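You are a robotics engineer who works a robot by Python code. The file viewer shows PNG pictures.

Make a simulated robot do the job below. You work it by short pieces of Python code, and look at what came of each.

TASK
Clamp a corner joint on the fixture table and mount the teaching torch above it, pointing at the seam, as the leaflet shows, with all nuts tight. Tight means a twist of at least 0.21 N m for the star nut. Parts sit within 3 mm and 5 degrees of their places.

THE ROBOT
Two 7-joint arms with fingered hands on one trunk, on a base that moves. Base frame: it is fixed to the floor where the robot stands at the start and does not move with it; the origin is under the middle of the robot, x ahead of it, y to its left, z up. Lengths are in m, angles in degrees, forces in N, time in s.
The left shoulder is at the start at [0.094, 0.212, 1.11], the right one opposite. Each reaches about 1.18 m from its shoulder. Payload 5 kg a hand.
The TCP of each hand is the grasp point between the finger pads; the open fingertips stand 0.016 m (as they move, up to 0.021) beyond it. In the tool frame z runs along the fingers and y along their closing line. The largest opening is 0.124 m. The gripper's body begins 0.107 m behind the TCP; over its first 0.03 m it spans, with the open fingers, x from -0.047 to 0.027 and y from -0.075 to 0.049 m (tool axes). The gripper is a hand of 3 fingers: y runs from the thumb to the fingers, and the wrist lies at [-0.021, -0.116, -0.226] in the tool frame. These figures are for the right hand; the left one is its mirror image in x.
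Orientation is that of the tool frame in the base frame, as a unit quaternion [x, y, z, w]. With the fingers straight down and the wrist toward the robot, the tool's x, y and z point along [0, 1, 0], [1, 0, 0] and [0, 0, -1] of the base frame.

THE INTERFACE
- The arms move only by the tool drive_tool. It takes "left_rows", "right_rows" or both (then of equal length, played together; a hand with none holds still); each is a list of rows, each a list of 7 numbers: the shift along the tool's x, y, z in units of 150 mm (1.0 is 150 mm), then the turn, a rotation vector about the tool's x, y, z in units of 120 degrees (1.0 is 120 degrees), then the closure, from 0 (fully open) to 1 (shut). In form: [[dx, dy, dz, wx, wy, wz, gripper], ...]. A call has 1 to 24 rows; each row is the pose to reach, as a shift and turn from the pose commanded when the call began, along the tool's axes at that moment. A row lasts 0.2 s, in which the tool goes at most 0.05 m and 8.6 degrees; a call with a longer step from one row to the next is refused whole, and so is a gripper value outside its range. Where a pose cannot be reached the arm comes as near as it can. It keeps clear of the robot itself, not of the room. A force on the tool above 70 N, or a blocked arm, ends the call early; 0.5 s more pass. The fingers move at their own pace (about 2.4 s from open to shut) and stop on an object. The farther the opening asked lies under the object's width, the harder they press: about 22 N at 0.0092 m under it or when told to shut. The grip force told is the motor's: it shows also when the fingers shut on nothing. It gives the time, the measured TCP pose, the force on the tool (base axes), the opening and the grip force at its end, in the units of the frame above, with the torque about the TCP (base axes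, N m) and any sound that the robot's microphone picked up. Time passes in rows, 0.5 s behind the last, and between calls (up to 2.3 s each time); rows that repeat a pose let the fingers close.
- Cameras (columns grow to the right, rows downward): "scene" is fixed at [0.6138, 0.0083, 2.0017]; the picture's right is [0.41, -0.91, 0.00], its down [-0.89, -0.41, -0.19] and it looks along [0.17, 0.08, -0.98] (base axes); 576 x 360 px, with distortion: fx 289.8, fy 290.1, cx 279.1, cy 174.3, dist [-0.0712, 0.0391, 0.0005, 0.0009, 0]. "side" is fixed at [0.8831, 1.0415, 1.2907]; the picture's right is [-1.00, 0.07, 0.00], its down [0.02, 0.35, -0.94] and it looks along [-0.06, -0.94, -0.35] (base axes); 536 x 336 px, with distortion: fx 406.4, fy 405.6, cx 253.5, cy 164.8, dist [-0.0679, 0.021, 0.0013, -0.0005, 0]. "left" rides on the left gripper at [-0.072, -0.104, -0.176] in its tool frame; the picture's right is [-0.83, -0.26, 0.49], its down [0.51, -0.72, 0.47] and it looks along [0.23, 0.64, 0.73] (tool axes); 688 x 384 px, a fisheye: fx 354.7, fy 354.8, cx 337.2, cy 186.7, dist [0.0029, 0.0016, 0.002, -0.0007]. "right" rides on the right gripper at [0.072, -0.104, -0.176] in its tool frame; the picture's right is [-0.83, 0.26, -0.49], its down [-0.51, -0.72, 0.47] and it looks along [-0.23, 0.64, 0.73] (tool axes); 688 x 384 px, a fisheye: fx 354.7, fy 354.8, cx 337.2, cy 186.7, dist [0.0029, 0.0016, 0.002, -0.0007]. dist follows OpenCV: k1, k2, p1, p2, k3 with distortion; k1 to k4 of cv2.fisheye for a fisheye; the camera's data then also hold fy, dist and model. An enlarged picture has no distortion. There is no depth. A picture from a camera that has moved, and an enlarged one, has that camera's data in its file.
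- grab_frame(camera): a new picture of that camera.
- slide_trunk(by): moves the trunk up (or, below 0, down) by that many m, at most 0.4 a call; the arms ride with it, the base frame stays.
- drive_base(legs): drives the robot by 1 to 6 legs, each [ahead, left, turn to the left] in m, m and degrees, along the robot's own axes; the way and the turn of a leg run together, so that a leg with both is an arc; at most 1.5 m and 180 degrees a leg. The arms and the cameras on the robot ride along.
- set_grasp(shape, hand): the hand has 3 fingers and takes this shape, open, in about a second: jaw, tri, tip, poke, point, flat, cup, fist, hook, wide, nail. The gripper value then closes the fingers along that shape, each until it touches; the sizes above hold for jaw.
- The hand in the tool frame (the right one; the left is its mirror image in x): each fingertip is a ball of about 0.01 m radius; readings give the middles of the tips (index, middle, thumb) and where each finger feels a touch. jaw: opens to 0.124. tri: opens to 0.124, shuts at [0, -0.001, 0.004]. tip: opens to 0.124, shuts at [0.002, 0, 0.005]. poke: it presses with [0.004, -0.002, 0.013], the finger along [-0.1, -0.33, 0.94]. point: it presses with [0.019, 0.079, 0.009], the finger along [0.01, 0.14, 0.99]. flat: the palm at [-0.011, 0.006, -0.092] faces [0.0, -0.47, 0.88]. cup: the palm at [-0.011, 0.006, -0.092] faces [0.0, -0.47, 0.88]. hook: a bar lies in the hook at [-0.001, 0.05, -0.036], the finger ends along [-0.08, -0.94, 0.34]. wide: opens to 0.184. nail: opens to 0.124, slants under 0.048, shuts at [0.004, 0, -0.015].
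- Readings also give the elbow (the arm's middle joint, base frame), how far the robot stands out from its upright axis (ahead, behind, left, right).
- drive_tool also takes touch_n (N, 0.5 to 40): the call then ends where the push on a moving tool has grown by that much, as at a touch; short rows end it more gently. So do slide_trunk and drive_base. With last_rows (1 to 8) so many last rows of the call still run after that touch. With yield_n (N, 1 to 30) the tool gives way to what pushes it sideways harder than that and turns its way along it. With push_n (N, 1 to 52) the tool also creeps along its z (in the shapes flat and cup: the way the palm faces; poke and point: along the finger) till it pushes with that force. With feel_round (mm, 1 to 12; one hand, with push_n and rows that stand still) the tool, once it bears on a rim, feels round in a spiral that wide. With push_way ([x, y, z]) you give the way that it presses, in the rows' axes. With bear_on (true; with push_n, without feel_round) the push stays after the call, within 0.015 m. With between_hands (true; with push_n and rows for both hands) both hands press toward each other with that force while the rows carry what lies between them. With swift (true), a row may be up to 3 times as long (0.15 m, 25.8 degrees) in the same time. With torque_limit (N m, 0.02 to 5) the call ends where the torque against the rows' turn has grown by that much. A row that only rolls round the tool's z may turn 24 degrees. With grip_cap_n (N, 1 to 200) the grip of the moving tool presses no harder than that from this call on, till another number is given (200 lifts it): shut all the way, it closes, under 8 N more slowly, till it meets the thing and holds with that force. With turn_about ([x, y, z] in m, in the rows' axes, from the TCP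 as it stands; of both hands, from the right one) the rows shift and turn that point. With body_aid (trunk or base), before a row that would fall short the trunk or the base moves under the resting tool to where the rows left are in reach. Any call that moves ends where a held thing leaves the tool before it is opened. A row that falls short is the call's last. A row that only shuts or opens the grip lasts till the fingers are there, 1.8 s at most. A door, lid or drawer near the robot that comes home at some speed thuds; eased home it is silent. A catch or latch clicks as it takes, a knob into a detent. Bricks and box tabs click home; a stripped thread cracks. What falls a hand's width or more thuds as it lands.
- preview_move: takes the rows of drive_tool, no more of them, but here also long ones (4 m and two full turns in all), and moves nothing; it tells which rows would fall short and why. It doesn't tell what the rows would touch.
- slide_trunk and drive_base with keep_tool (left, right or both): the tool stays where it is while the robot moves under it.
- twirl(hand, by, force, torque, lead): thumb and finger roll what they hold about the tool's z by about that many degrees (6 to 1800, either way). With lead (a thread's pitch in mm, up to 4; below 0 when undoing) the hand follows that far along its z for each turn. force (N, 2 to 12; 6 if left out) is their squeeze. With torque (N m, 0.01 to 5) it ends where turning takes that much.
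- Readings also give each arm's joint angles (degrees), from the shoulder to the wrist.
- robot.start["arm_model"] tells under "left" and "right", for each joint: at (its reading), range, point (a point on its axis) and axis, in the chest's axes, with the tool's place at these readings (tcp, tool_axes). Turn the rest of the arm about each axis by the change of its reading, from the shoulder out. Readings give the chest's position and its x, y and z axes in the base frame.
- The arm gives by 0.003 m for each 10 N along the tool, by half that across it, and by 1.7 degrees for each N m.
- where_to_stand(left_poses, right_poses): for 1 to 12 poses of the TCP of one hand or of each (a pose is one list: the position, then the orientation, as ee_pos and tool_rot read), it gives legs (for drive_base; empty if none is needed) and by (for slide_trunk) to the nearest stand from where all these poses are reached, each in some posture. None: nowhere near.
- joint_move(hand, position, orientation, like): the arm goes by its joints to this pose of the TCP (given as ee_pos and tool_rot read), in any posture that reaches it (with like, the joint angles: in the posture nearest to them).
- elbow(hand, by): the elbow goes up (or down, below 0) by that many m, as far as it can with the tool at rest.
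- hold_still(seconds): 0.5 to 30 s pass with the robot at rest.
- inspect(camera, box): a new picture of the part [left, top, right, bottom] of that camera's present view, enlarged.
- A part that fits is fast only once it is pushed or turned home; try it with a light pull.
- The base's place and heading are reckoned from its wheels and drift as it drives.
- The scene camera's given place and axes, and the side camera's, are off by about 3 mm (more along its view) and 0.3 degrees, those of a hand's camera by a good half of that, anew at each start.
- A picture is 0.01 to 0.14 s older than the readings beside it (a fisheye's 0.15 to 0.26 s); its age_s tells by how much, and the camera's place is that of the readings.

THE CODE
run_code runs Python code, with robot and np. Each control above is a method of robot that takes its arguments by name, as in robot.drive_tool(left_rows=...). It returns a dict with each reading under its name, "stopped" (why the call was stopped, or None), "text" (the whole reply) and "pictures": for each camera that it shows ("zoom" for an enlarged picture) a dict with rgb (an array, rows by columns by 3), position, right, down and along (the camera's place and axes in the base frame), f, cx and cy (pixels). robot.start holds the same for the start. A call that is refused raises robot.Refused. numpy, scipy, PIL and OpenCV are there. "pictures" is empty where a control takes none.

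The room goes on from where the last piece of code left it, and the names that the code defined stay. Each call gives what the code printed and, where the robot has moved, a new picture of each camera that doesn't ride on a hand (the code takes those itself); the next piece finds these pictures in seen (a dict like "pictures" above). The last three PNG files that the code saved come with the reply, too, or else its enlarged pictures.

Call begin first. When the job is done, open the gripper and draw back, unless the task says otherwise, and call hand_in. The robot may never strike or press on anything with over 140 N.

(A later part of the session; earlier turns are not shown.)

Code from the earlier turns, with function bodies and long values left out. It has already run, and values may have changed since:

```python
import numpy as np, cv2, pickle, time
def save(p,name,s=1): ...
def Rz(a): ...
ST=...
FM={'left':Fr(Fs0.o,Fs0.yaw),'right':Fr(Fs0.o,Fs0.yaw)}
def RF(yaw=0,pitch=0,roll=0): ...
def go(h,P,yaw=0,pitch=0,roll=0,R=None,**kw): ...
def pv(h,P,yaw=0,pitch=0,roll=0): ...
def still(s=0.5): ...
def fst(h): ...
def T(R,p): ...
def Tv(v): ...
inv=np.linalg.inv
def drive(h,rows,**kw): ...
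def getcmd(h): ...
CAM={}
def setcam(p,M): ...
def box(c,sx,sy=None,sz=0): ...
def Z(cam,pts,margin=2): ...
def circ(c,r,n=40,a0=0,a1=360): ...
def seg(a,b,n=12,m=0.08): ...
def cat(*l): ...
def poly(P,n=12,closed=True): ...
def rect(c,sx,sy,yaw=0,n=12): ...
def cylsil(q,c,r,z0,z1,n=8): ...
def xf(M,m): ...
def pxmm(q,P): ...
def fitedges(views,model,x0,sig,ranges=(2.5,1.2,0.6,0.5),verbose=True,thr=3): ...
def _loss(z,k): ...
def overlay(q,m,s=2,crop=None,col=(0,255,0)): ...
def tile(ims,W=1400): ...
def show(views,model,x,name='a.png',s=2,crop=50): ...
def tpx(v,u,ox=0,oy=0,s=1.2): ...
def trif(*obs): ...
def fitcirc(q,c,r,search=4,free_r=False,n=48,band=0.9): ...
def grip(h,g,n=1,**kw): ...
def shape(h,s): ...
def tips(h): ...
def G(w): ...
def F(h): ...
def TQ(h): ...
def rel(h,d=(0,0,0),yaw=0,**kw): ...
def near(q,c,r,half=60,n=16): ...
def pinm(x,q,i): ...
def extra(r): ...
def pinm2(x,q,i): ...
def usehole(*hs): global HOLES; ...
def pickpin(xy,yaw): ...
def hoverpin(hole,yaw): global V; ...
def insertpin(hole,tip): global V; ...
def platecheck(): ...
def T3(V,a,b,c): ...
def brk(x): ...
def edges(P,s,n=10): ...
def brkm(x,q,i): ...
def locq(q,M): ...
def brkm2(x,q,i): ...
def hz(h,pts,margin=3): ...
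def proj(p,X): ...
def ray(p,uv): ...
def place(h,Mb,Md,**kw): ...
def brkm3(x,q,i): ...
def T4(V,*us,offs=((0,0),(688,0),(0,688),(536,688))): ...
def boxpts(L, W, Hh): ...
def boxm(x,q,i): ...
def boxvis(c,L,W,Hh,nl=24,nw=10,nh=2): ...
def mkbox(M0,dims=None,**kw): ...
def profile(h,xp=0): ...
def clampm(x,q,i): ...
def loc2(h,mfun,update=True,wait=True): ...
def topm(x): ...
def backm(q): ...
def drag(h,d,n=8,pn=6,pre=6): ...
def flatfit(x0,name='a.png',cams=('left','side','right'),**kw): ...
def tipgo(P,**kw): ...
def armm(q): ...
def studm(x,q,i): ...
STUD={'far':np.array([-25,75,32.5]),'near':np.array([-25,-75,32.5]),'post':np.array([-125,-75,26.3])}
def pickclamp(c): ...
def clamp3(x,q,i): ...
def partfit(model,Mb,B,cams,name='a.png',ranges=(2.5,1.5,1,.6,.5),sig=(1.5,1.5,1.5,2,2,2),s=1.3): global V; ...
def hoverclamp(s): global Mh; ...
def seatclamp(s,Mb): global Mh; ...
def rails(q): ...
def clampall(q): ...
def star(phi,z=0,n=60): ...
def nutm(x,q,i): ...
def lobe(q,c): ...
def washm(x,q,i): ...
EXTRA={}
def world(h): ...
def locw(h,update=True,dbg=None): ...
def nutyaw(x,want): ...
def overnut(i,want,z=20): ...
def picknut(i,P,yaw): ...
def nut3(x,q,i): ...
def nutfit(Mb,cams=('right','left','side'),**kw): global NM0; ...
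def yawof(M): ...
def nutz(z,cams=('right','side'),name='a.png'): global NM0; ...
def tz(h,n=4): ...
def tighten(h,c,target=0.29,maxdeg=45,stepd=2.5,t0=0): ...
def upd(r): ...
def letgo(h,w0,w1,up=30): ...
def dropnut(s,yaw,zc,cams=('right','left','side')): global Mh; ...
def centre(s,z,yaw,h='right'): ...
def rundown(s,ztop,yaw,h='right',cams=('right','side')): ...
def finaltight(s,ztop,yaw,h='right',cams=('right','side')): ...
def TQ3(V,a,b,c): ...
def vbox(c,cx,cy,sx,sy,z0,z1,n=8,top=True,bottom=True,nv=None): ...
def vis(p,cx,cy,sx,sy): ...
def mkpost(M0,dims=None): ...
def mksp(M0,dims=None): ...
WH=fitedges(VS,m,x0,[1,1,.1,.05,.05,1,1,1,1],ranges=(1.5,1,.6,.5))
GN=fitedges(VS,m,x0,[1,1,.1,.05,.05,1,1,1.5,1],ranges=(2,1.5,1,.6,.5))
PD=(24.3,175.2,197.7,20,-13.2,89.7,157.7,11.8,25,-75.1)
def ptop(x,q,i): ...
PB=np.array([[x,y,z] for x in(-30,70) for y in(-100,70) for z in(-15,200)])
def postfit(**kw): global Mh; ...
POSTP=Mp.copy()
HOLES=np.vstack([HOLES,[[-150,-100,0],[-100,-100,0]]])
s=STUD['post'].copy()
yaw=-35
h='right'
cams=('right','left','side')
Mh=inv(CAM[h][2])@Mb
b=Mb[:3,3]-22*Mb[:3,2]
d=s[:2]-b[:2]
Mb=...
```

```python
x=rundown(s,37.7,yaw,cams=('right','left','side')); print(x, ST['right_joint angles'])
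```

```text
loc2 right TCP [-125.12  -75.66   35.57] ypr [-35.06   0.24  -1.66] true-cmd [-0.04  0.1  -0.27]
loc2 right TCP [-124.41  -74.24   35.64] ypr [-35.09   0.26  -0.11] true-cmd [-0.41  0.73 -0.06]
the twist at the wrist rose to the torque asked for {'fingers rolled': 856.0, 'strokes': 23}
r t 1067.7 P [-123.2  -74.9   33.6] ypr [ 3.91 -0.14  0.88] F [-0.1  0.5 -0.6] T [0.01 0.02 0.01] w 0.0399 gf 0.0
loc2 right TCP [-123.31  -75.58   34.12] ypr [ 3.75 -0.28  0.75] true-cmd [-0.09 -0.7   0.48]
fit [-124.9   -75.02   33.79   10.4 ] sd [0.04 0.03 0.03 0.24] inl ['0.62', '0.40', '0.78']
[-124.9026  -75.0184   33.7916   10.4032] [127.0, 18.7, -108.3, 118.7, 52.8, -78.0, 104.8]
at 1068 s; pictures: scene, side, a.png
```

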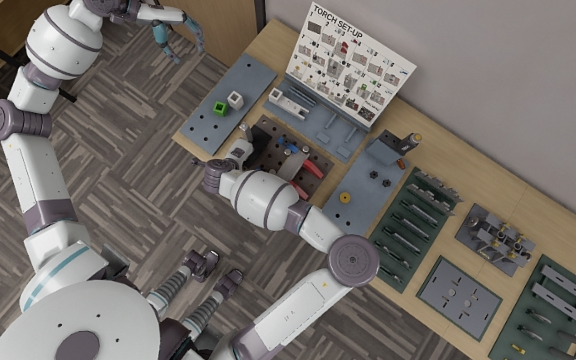

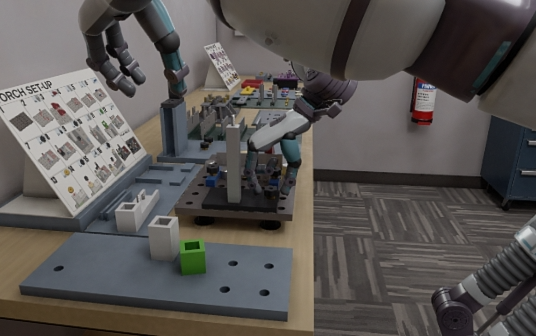

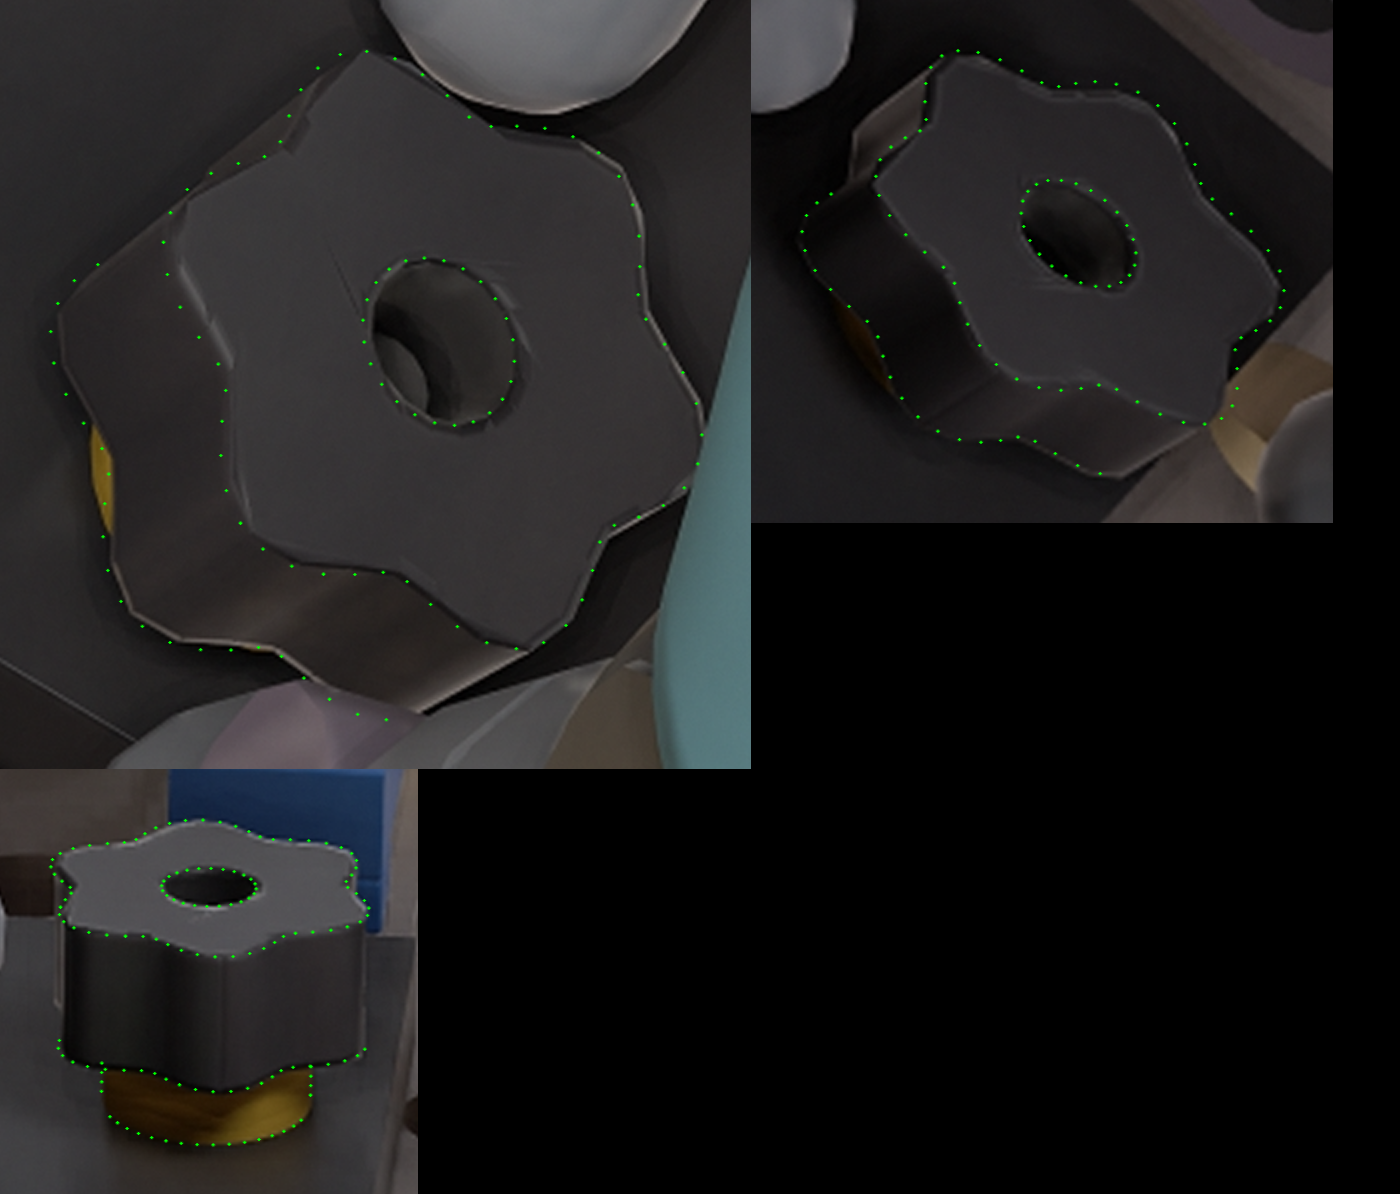

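```python
rel(h,[0,0,1.5],step=0.002)
r=go(h,getcmd(h)[:3,3],-30,astep=3,touch_n=3); fst(h)
t=finaltight(s,33.8,-30,cams=('right','left','side'))
```

```text
r t 1072.1 P [-124.3  -74.2   34.5] ypr [-30.04   0.14   0.31] F [0.  0.9 0.9] T [-0.04  0.03  0.  ] w 0.0416 gf 0.2
loc2 right TCP [-124.63  -74.16   30.95] ypr [-30.06   0.06   0.28] true-cmd [-0.62  0.73 -0.85]
zero 0.01333333333333333
r t 1080.3 P [-124.4  -75.1   31.5] ypr [-29.94   0.14   0.31] F [-1.3 -1.   0.4] T [0.01 0.   0.08] w 0.0275 gf 21.6
[[0.0008, 0.0147, 0.0055], None, [0.0019, -0.0165, 0.0032]]
turned 2.5 Tz 0.117 F [0.  0.2 0.1] w 0.0275 21.6 
turned 5.0 Tz 0.227 F [-0.  -0.9  0.2] w 0.0272 22.0 
turned 6.25 Tz 0.300 F [ 0.6 -0.7  0.2] w 0.027 21.7 
FINAL 0.3033333333333334
loc2 right TCP [-123.73  -75.58   31.93] ypr [-35.36   0.19   0.24] true-cmd [ 0.27 -0.59  0.13]
fit [-125.26  -75.16   33.94    5.63] sd [0.05 0.02 0.04 0.19] inl ['0.56', '0.57', '0.79']
at 1092 s; pictures: scene, side, a.png
```

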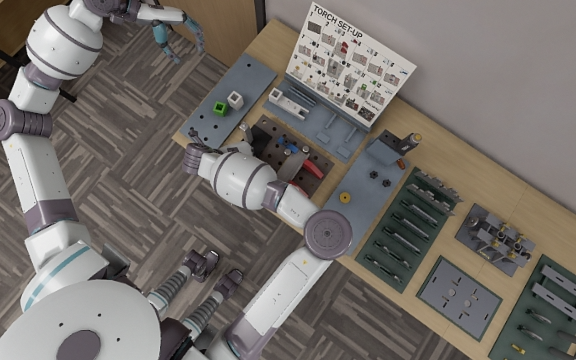

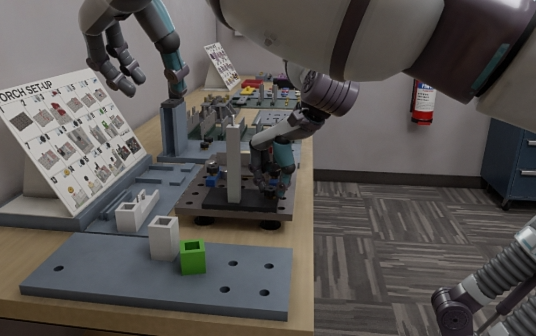

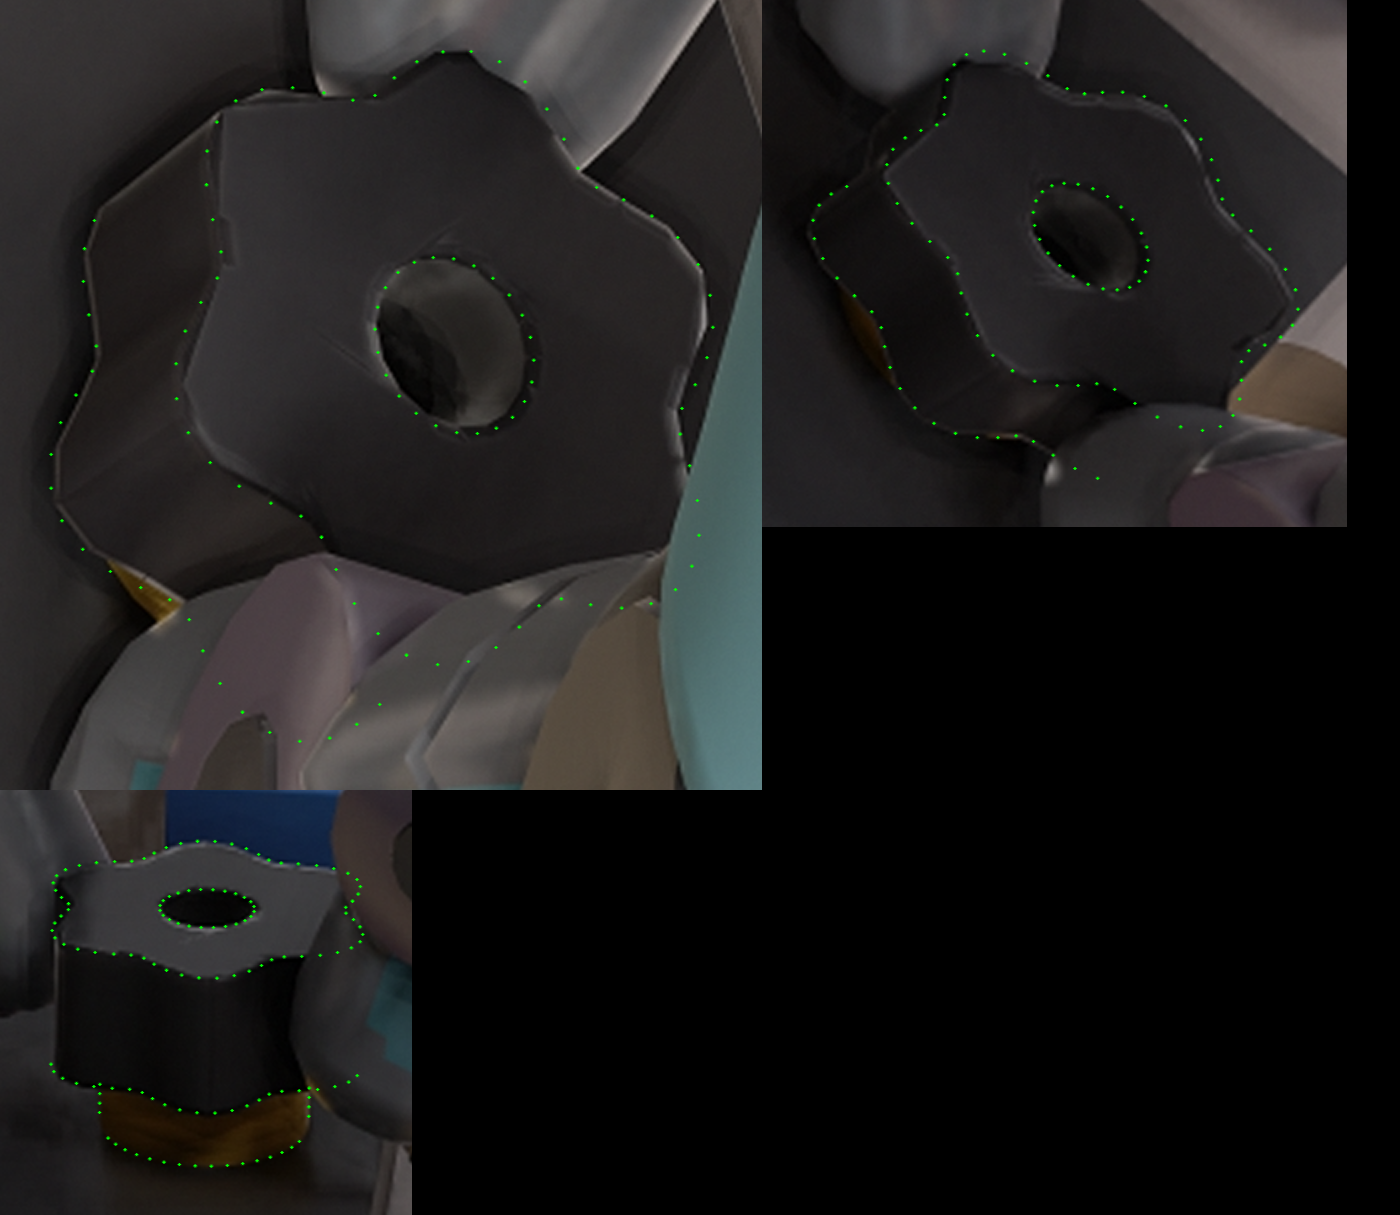

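```python
letgo('right',28,42); rel('right',[15,-25,50],step=0.01); go('right',[-40,-120,170],-25,step=0.02); go('right',[111,-39,290],20,step=0.025); fst('right')
locw('right',dbg='b.png')
Mp=partfit(mkpost(POSTP,PD),POSTP,PB,('left','right','side'),s=1.3,sig=(3,3,3,2,2,2))
print(WH,GN)
```

```text
r t 1101.7 P [111.8 -37.4 290.8] ypr [19.89  0.19  0.31] F [-0.3 -0.2  0.3] T [-0.01  0.01 -0.02] w 0.0433 gf 0.0
loc2 right TCP [112.26 -37.4  290.17] ypr [19.81  0.09  0.33] true-cmd [1.26 1.6  0.17]
fit [-149.66    0.09   -0.02    0.04    0.07    0.08] sd [0.06 0.04 0.06 0.02 0.03 0.06] inl ['0.61', '0.78', '0.73']
[-298.6799  103.9865  -35.8467    0.0285    0.0282   -1.3585   41.7761   69.6049   25.7768] [-332.3651   41.9119  -36.0285    0.0439    0.0044   18.0831   41.6881   44.7711   25.7961]
at 1102 s; pictures: scene, side, b.png, a.png
```

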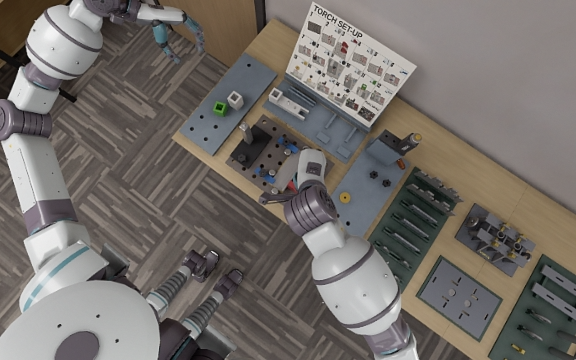

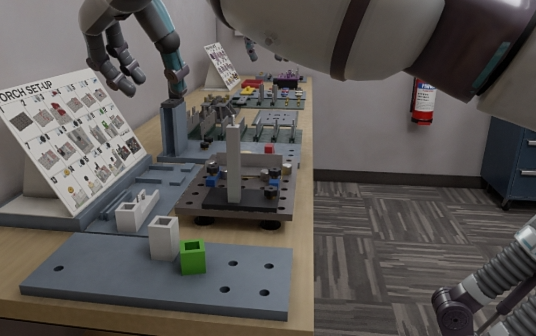

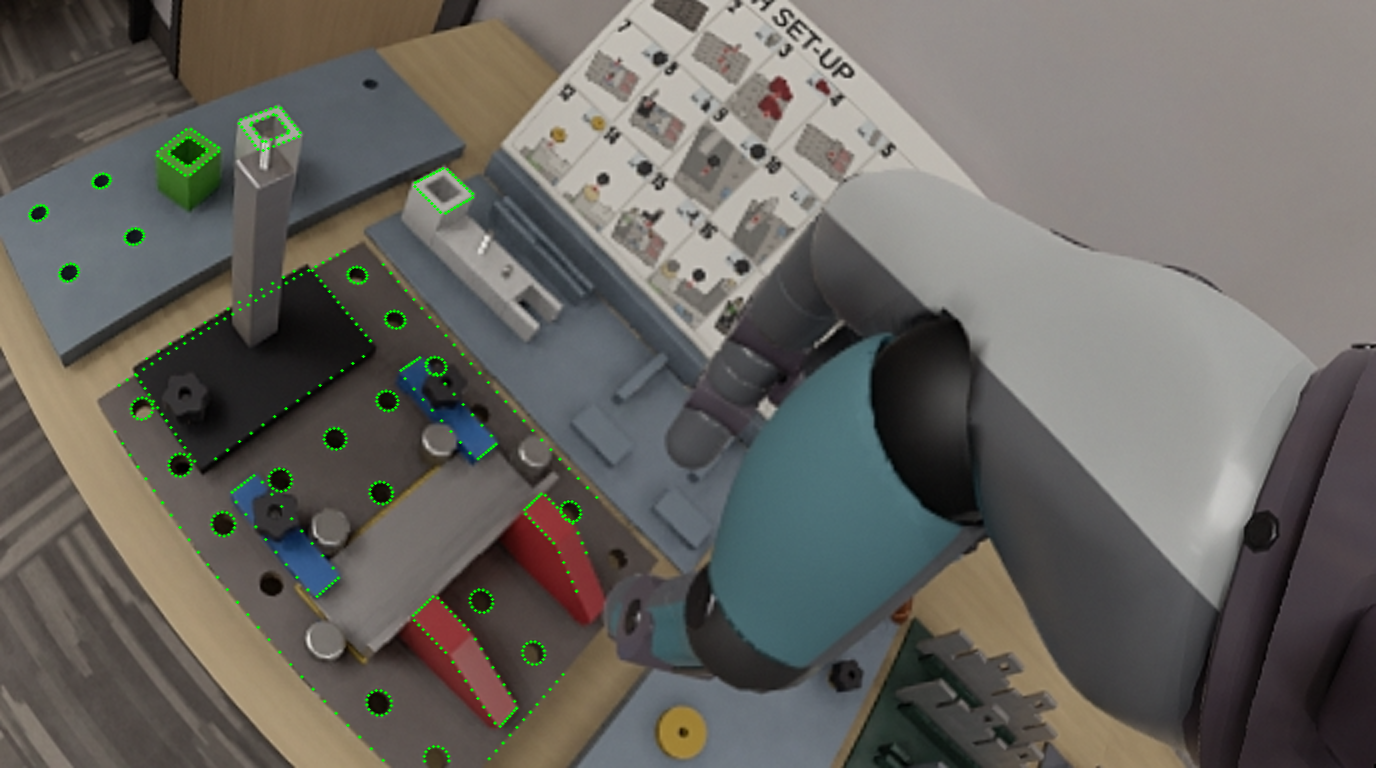

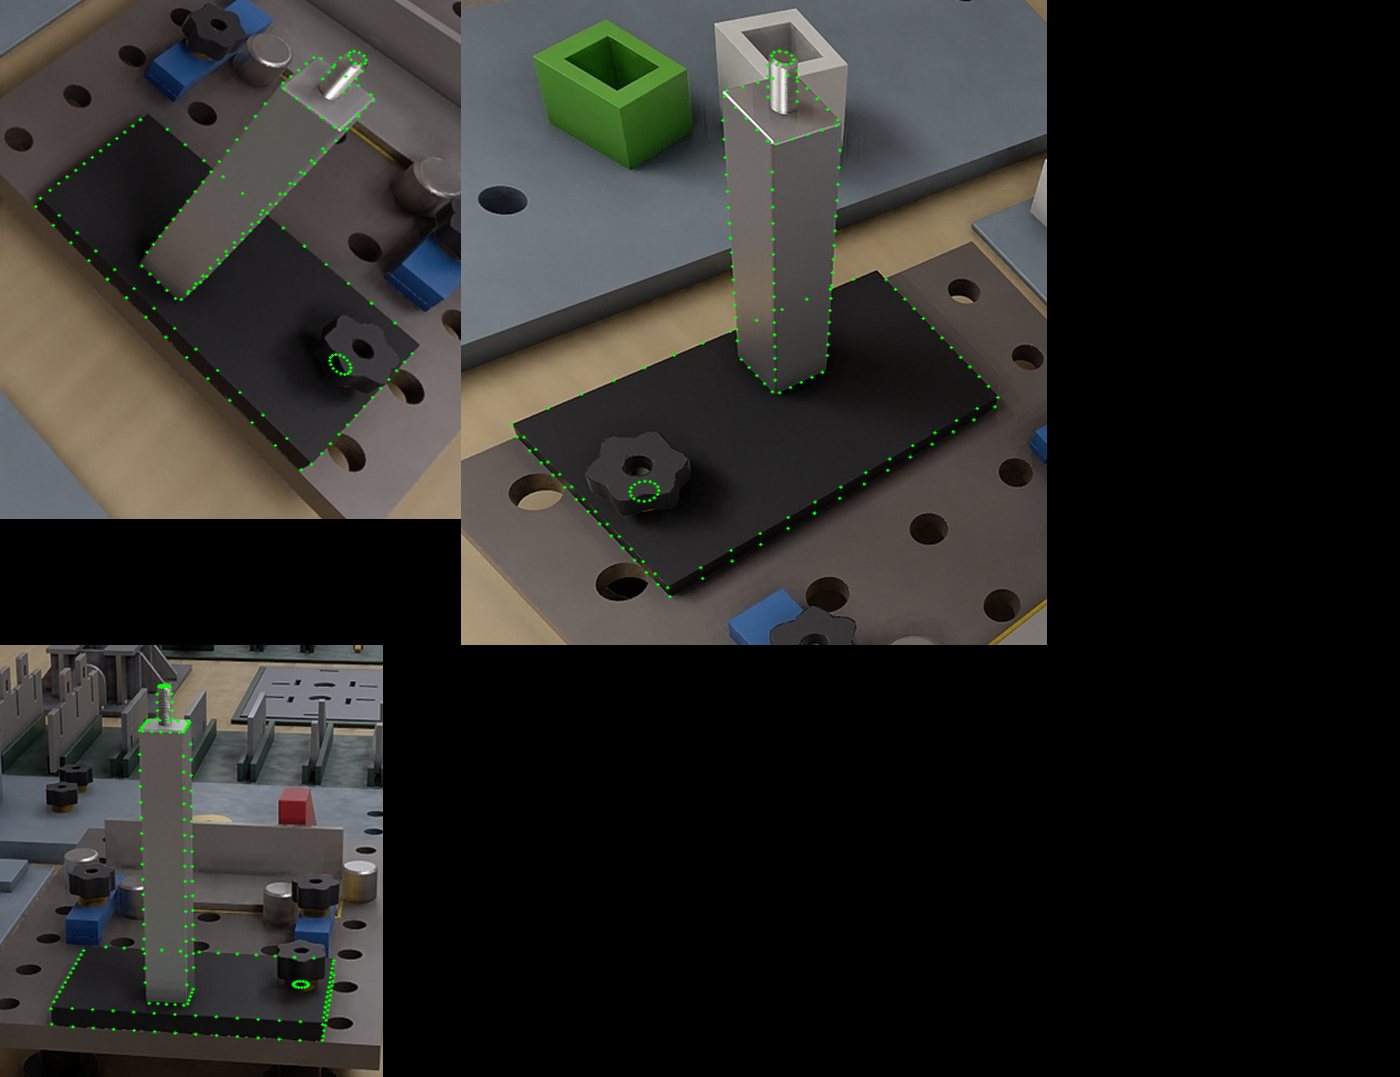

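```python
locw('left')
def lp(u,v): # leaflet point: u across (mm), v up along the sheet
    return np.array([u,338+v*np.sin(np.radians(29)),-20+v*np.cos(np.radians(29))])
q=Z('left',np.array([lp(u,v) for u in(0,215) for v in(95,200)])); save(q,'a.png',2)
q=Z('left',np.array([lp(u,v) for u in(-215,0) for v in(0,105)])); save(q,'b.png',2)
q=Z('left',np.array([lp(u,v) for u in(0,215) for v in(0,105)])); save(q,'c.png',2)
```

```text
loc2 left TCP [-398.43   59.81  299.73] ypr [-19.87   0.17 -30.08] true-cmd [-0.05  0.06  0.16]
at 1103 s; pictures: scene, side, a.png, b.png, c.png
```

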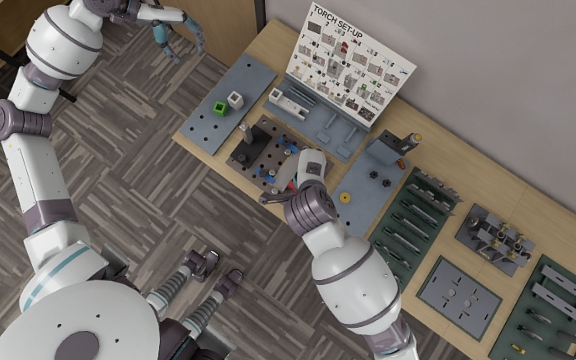

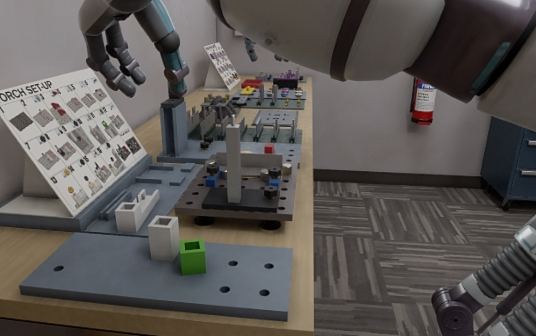

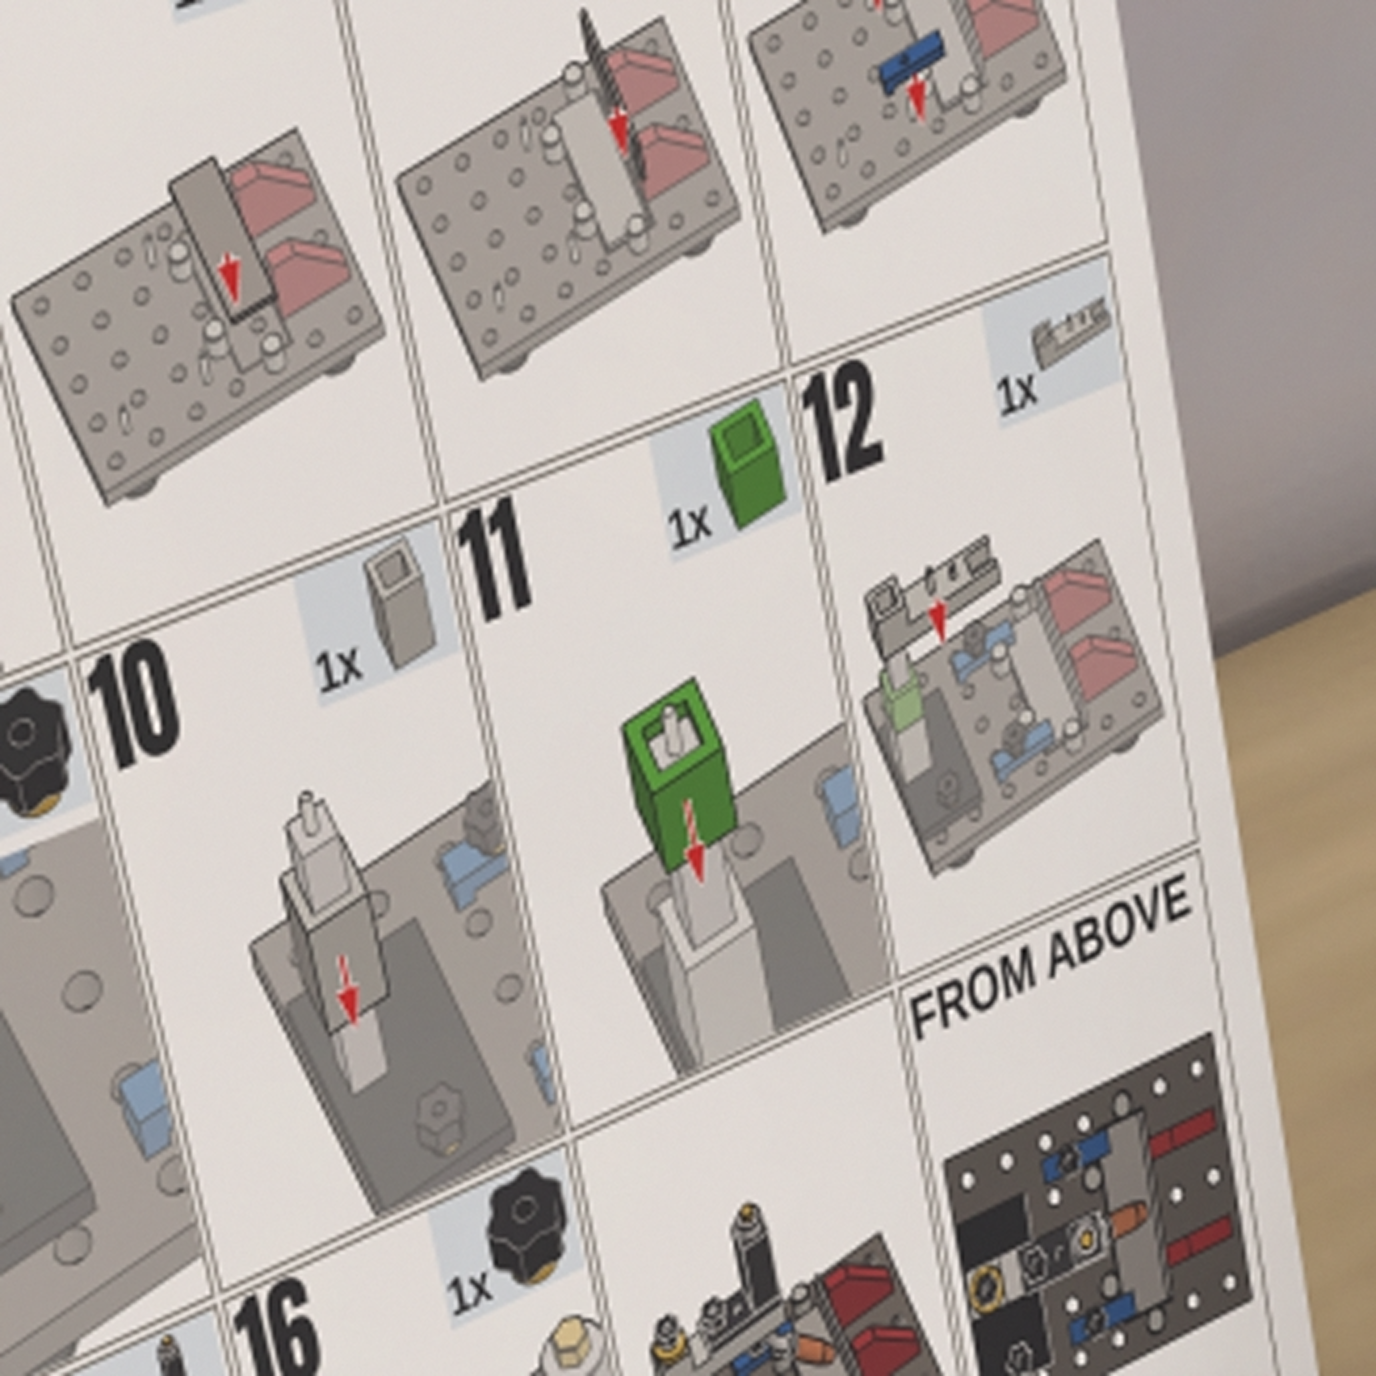

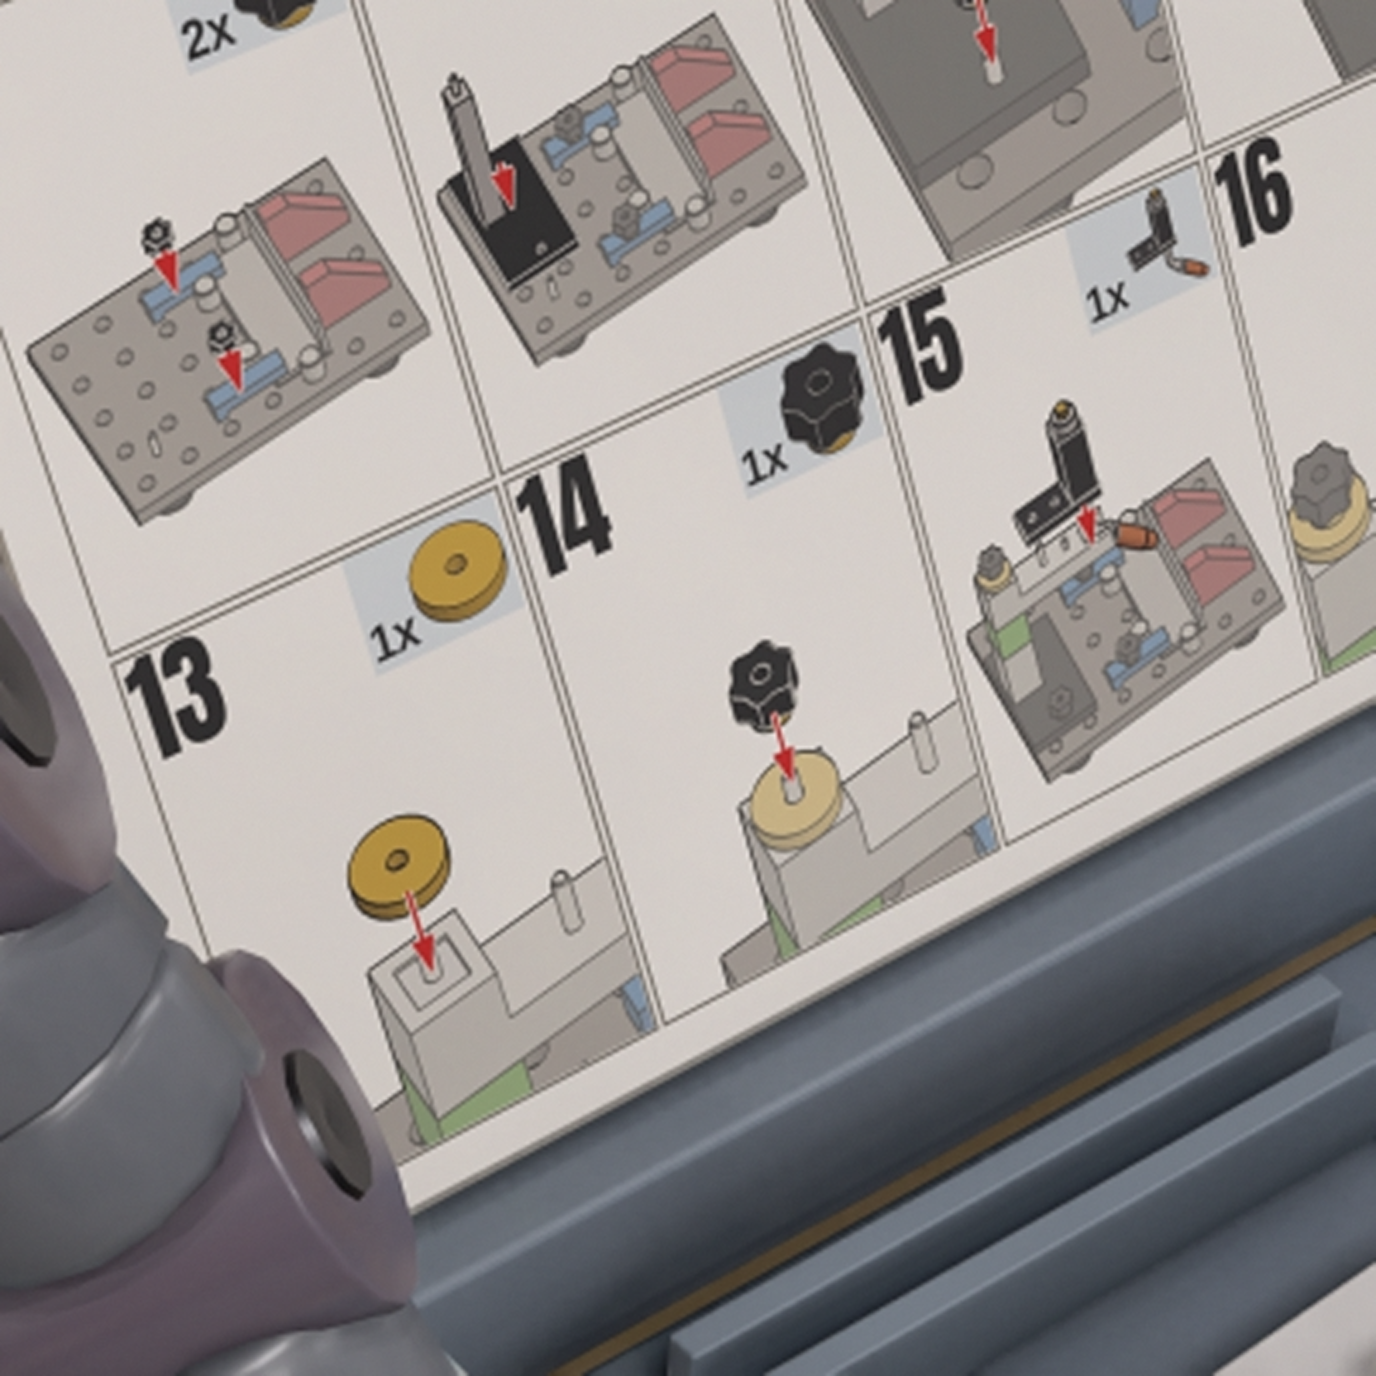

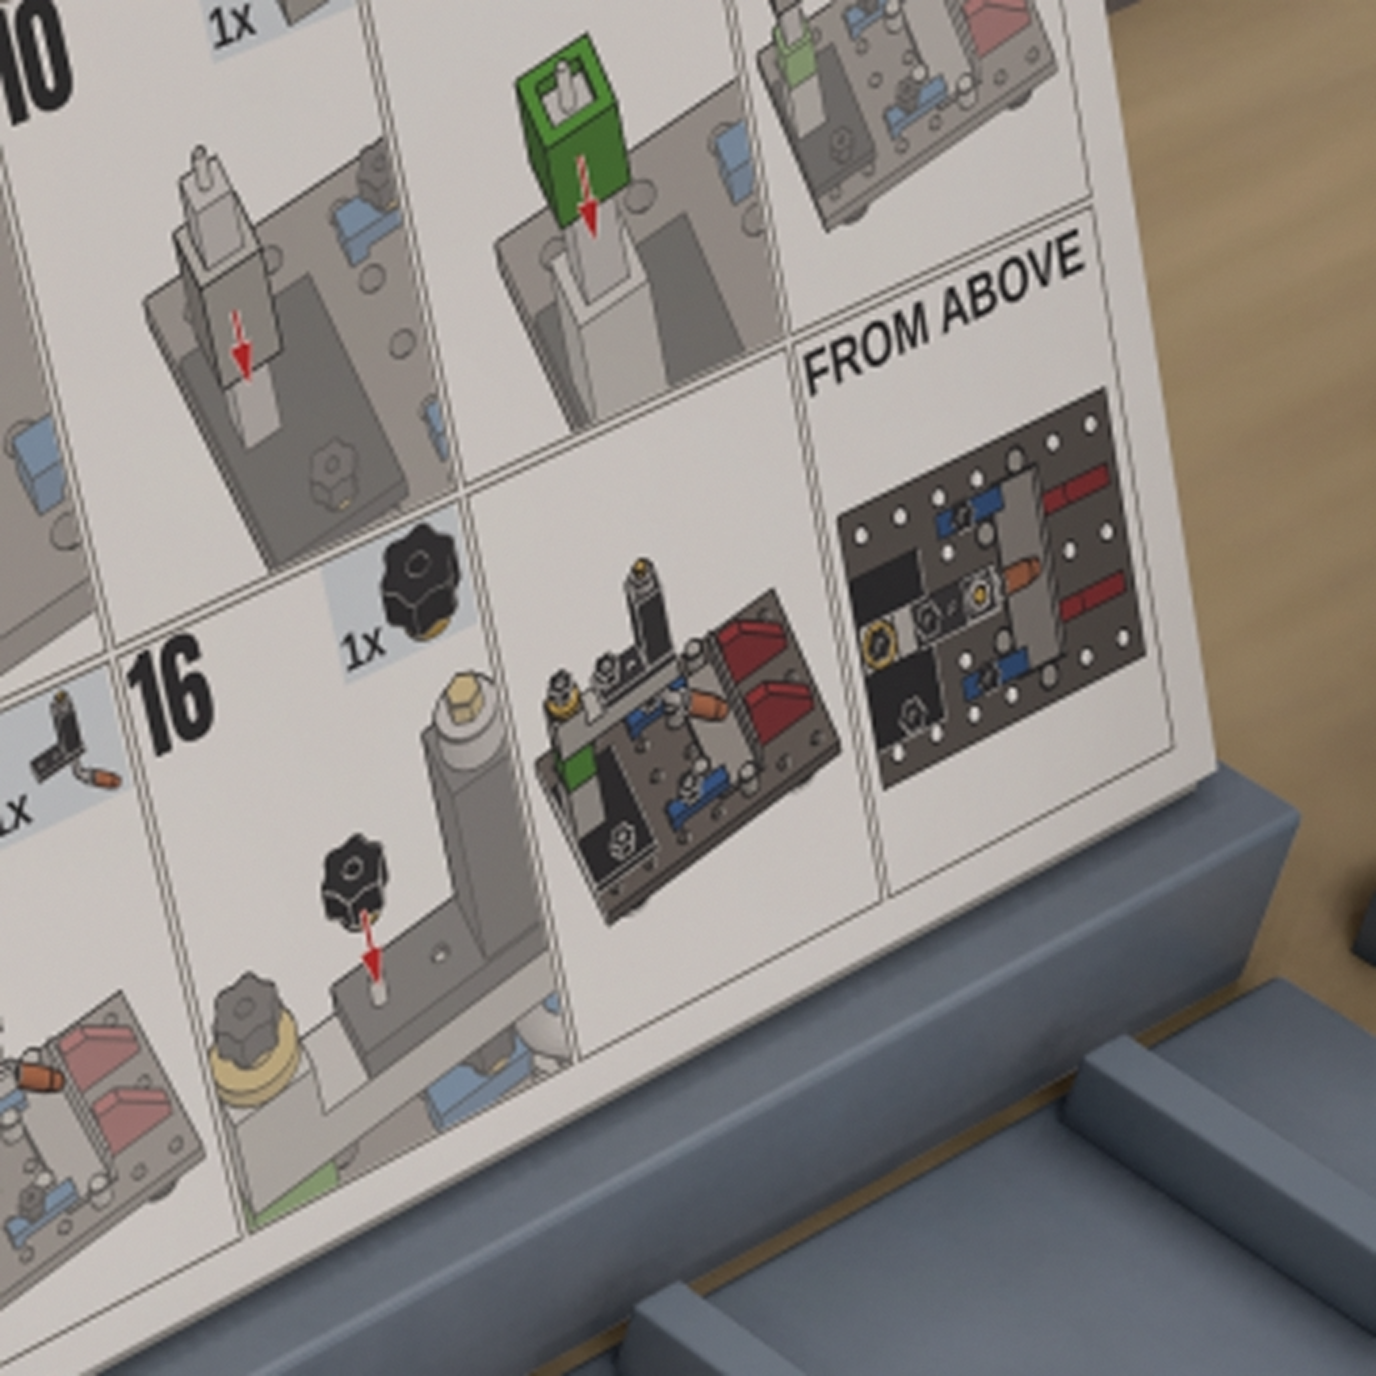

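```python
h='left'
def gpose(c,yaw,roll):
    R=RF(yaw,0,roll); return np.array(c,float)-R[:,2]*4.5-R[:,1]*(-0.8), R
Pg,Rg=gpose([WH[0],WH[1],17],WH[5],-40)
print(pv(h,Pg,WH[5],0,-40))
go(h,Pg+[0,0,150],R=Rg,step=0.02,g=G(56)); locw(h)
go(h,Pg+[0,0,50],R=Rg,step=0.012); locw(h,dbg='b.png'); print(tips(h))
SB=lambda H_:np.array([[x,y,z] for x in(-25,25) for y in(-25,25) for z in(-3,H_+3)])
Mw=partfit(mksp(Tv(WH[:6]),WH[6:]),Tv(WH[:6]),SB(70),('left','side'),s=1.3)
```

```text
every row is in reach
left fingertips at the last pose, as now bent (base frame): [[1.039, 0.367, 0.93], [1.043, 0.387, 0.914], [0.966, 0.395, 0.924]]
loc2 left TCP [-301.01  104.72  170.33] ypr [ -1.25  -0.1  -40.04] true-cmd [ 0.54 -0.14 -0.11]
loc2 left TCP [-301.22  105.08   70.83] ypr [ -1.29   0.   -40.07] true-cmd [0.33 0.23 0.39]
[[-12.6, 37.9, 5.2], [13.1, 38.2, 5.1], [-0.2, -38.9, 3.2]]
fit [-298.39  104.04  -35.88    0.03   -0.17   -1.56] sd [0.12 0.07 0.06 0.07 0.1  0.13] inl ['0.35', '0.93']
at 1108 s; pictures: scene, side, b.png, a.png
```

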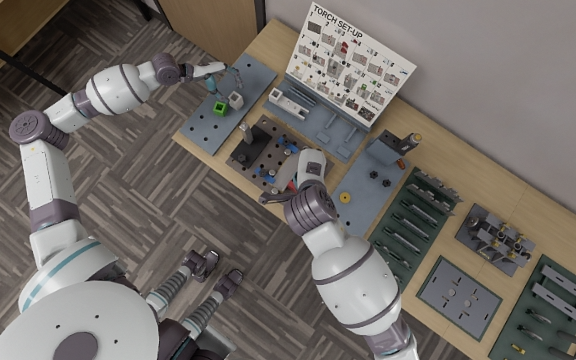

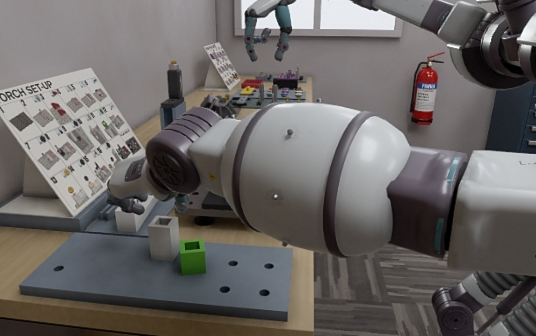

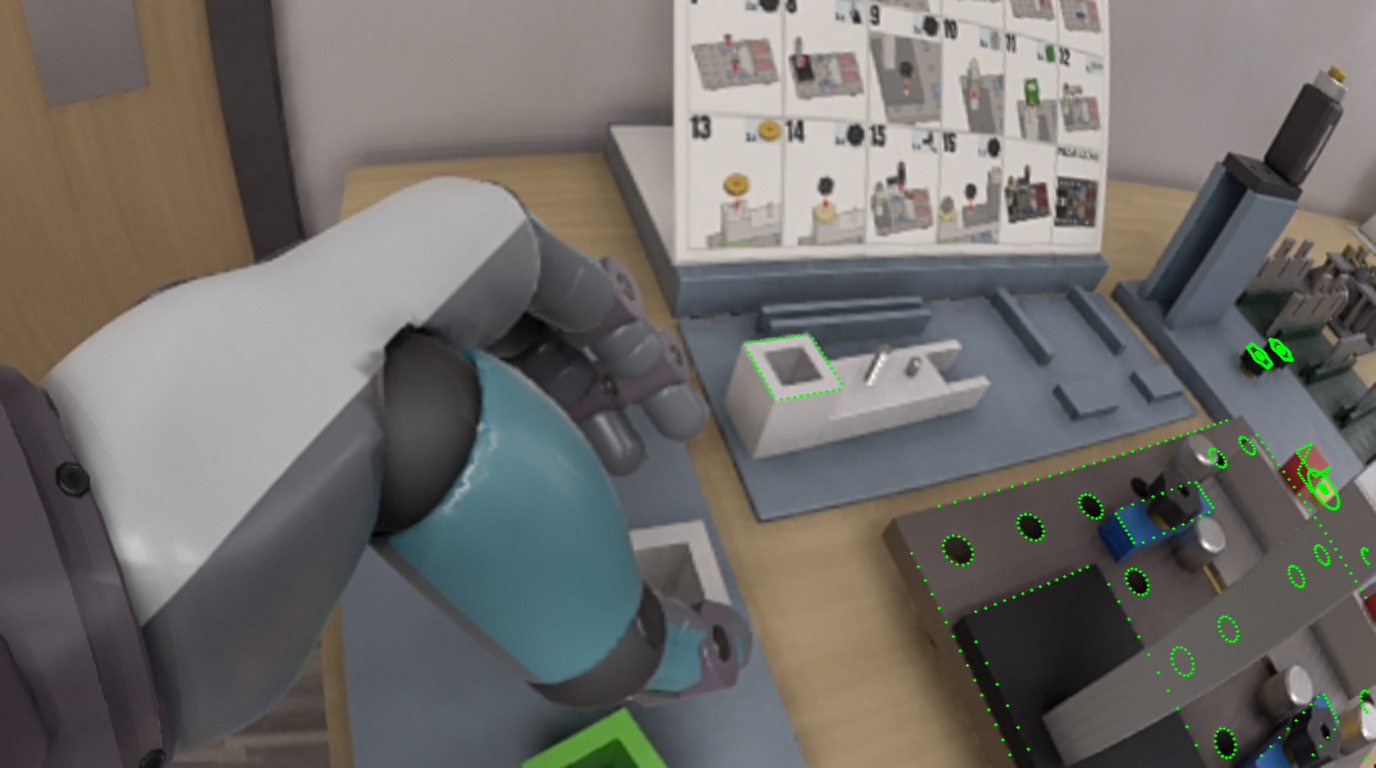

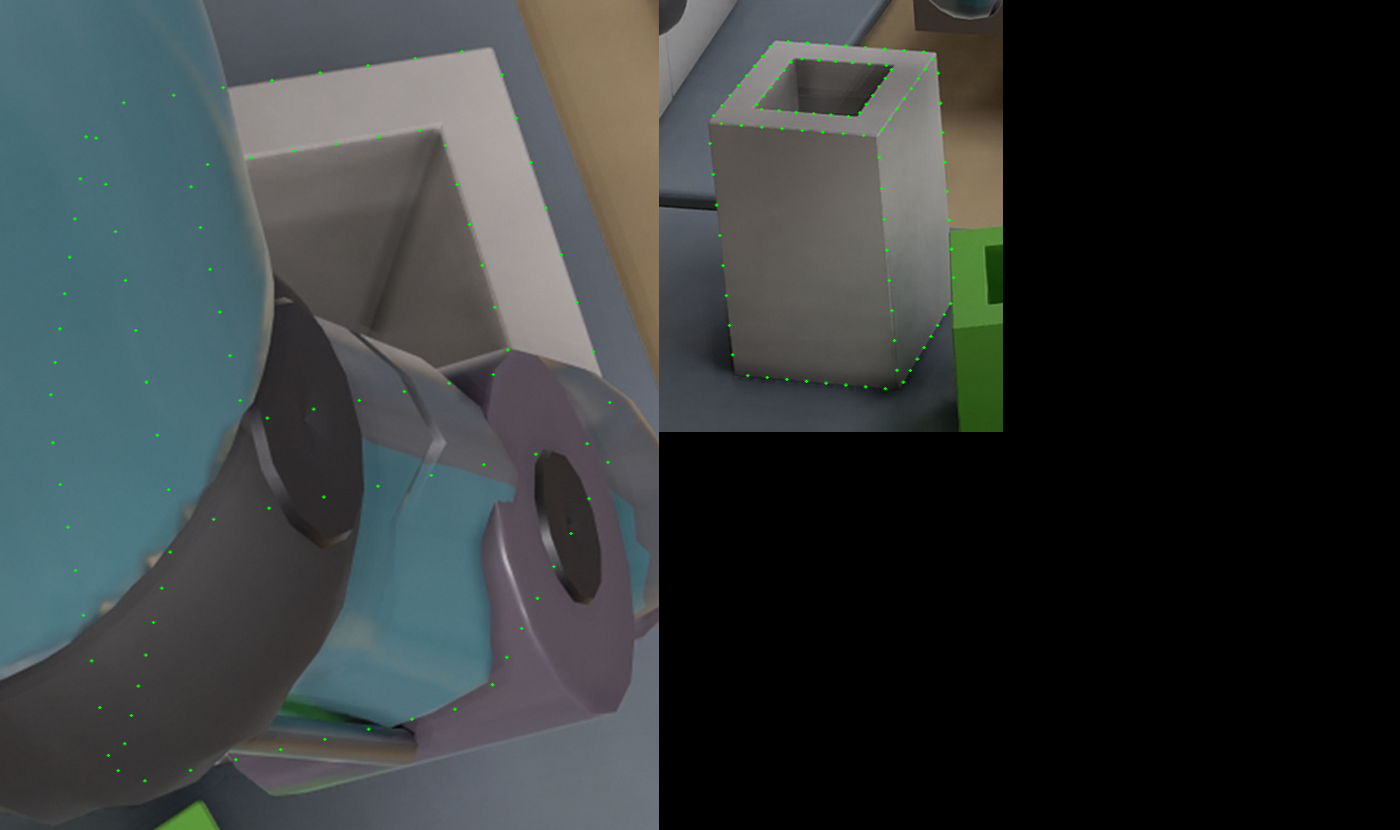

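```python
r=go(h,Pg,R=Rg,step=0.003,touch_n=2); fst(h)
if not r['stopped']:
    locw(h)
    drive(h,[[0,0,0,0,0,0,G(w)] for w in (52,48,45,43,41,39)]); grip(h,1,3,grip_cap_n=200); still(); fst(h); print(tips(h),ST.get('left_touch'))
    Mh=inv(getcmd(h))@Tv(WH[:6]); EXTRA.pop('white')
    rel(h,[0,0,12],step=0.003); still(); fst(h)
```

```text
l t 1111.9 P [-301.8  106.4   20.1] ypr [ -1.33  -0.05 -40.13] F [-0.6 -0.2 -0.2] T [-0.01 -0.    0.01] w 0.0559 gf 0.1
loc2 left TCP [-301.69  105.02   20.31] ypr [ -1.29   0.03 -40.04] true-cmd [-0.13  0.16 -0.14]
l t 1116.2 P [-301.8  106.5   19.9] ypr [ -1.43   0.15 -40.1 ] F [0.8 0.4 0.6] T [ 0.01 -0.05  0.04] w 0.0379 gf 21.8
[[-12.5, 28.7, 5.1], [12.4, 27.9, 3.9], [-0.3, -28.4, 2.8]] [[-0.012, 0.0213, 0.0045], [0.0126, 0.0214, 0.0038], [-0.0002, -0.0207, 0.0029]]
l t 1118.0 P [-302.8  106.4   31.8] ypr [ -1.38   0.04 -40.01] F [-0.5  0.6 -2. ] T [-0.01  0.05 -0.01] w 0.0379 gf 21.7
at 1118 s; pictures: scene, side
```

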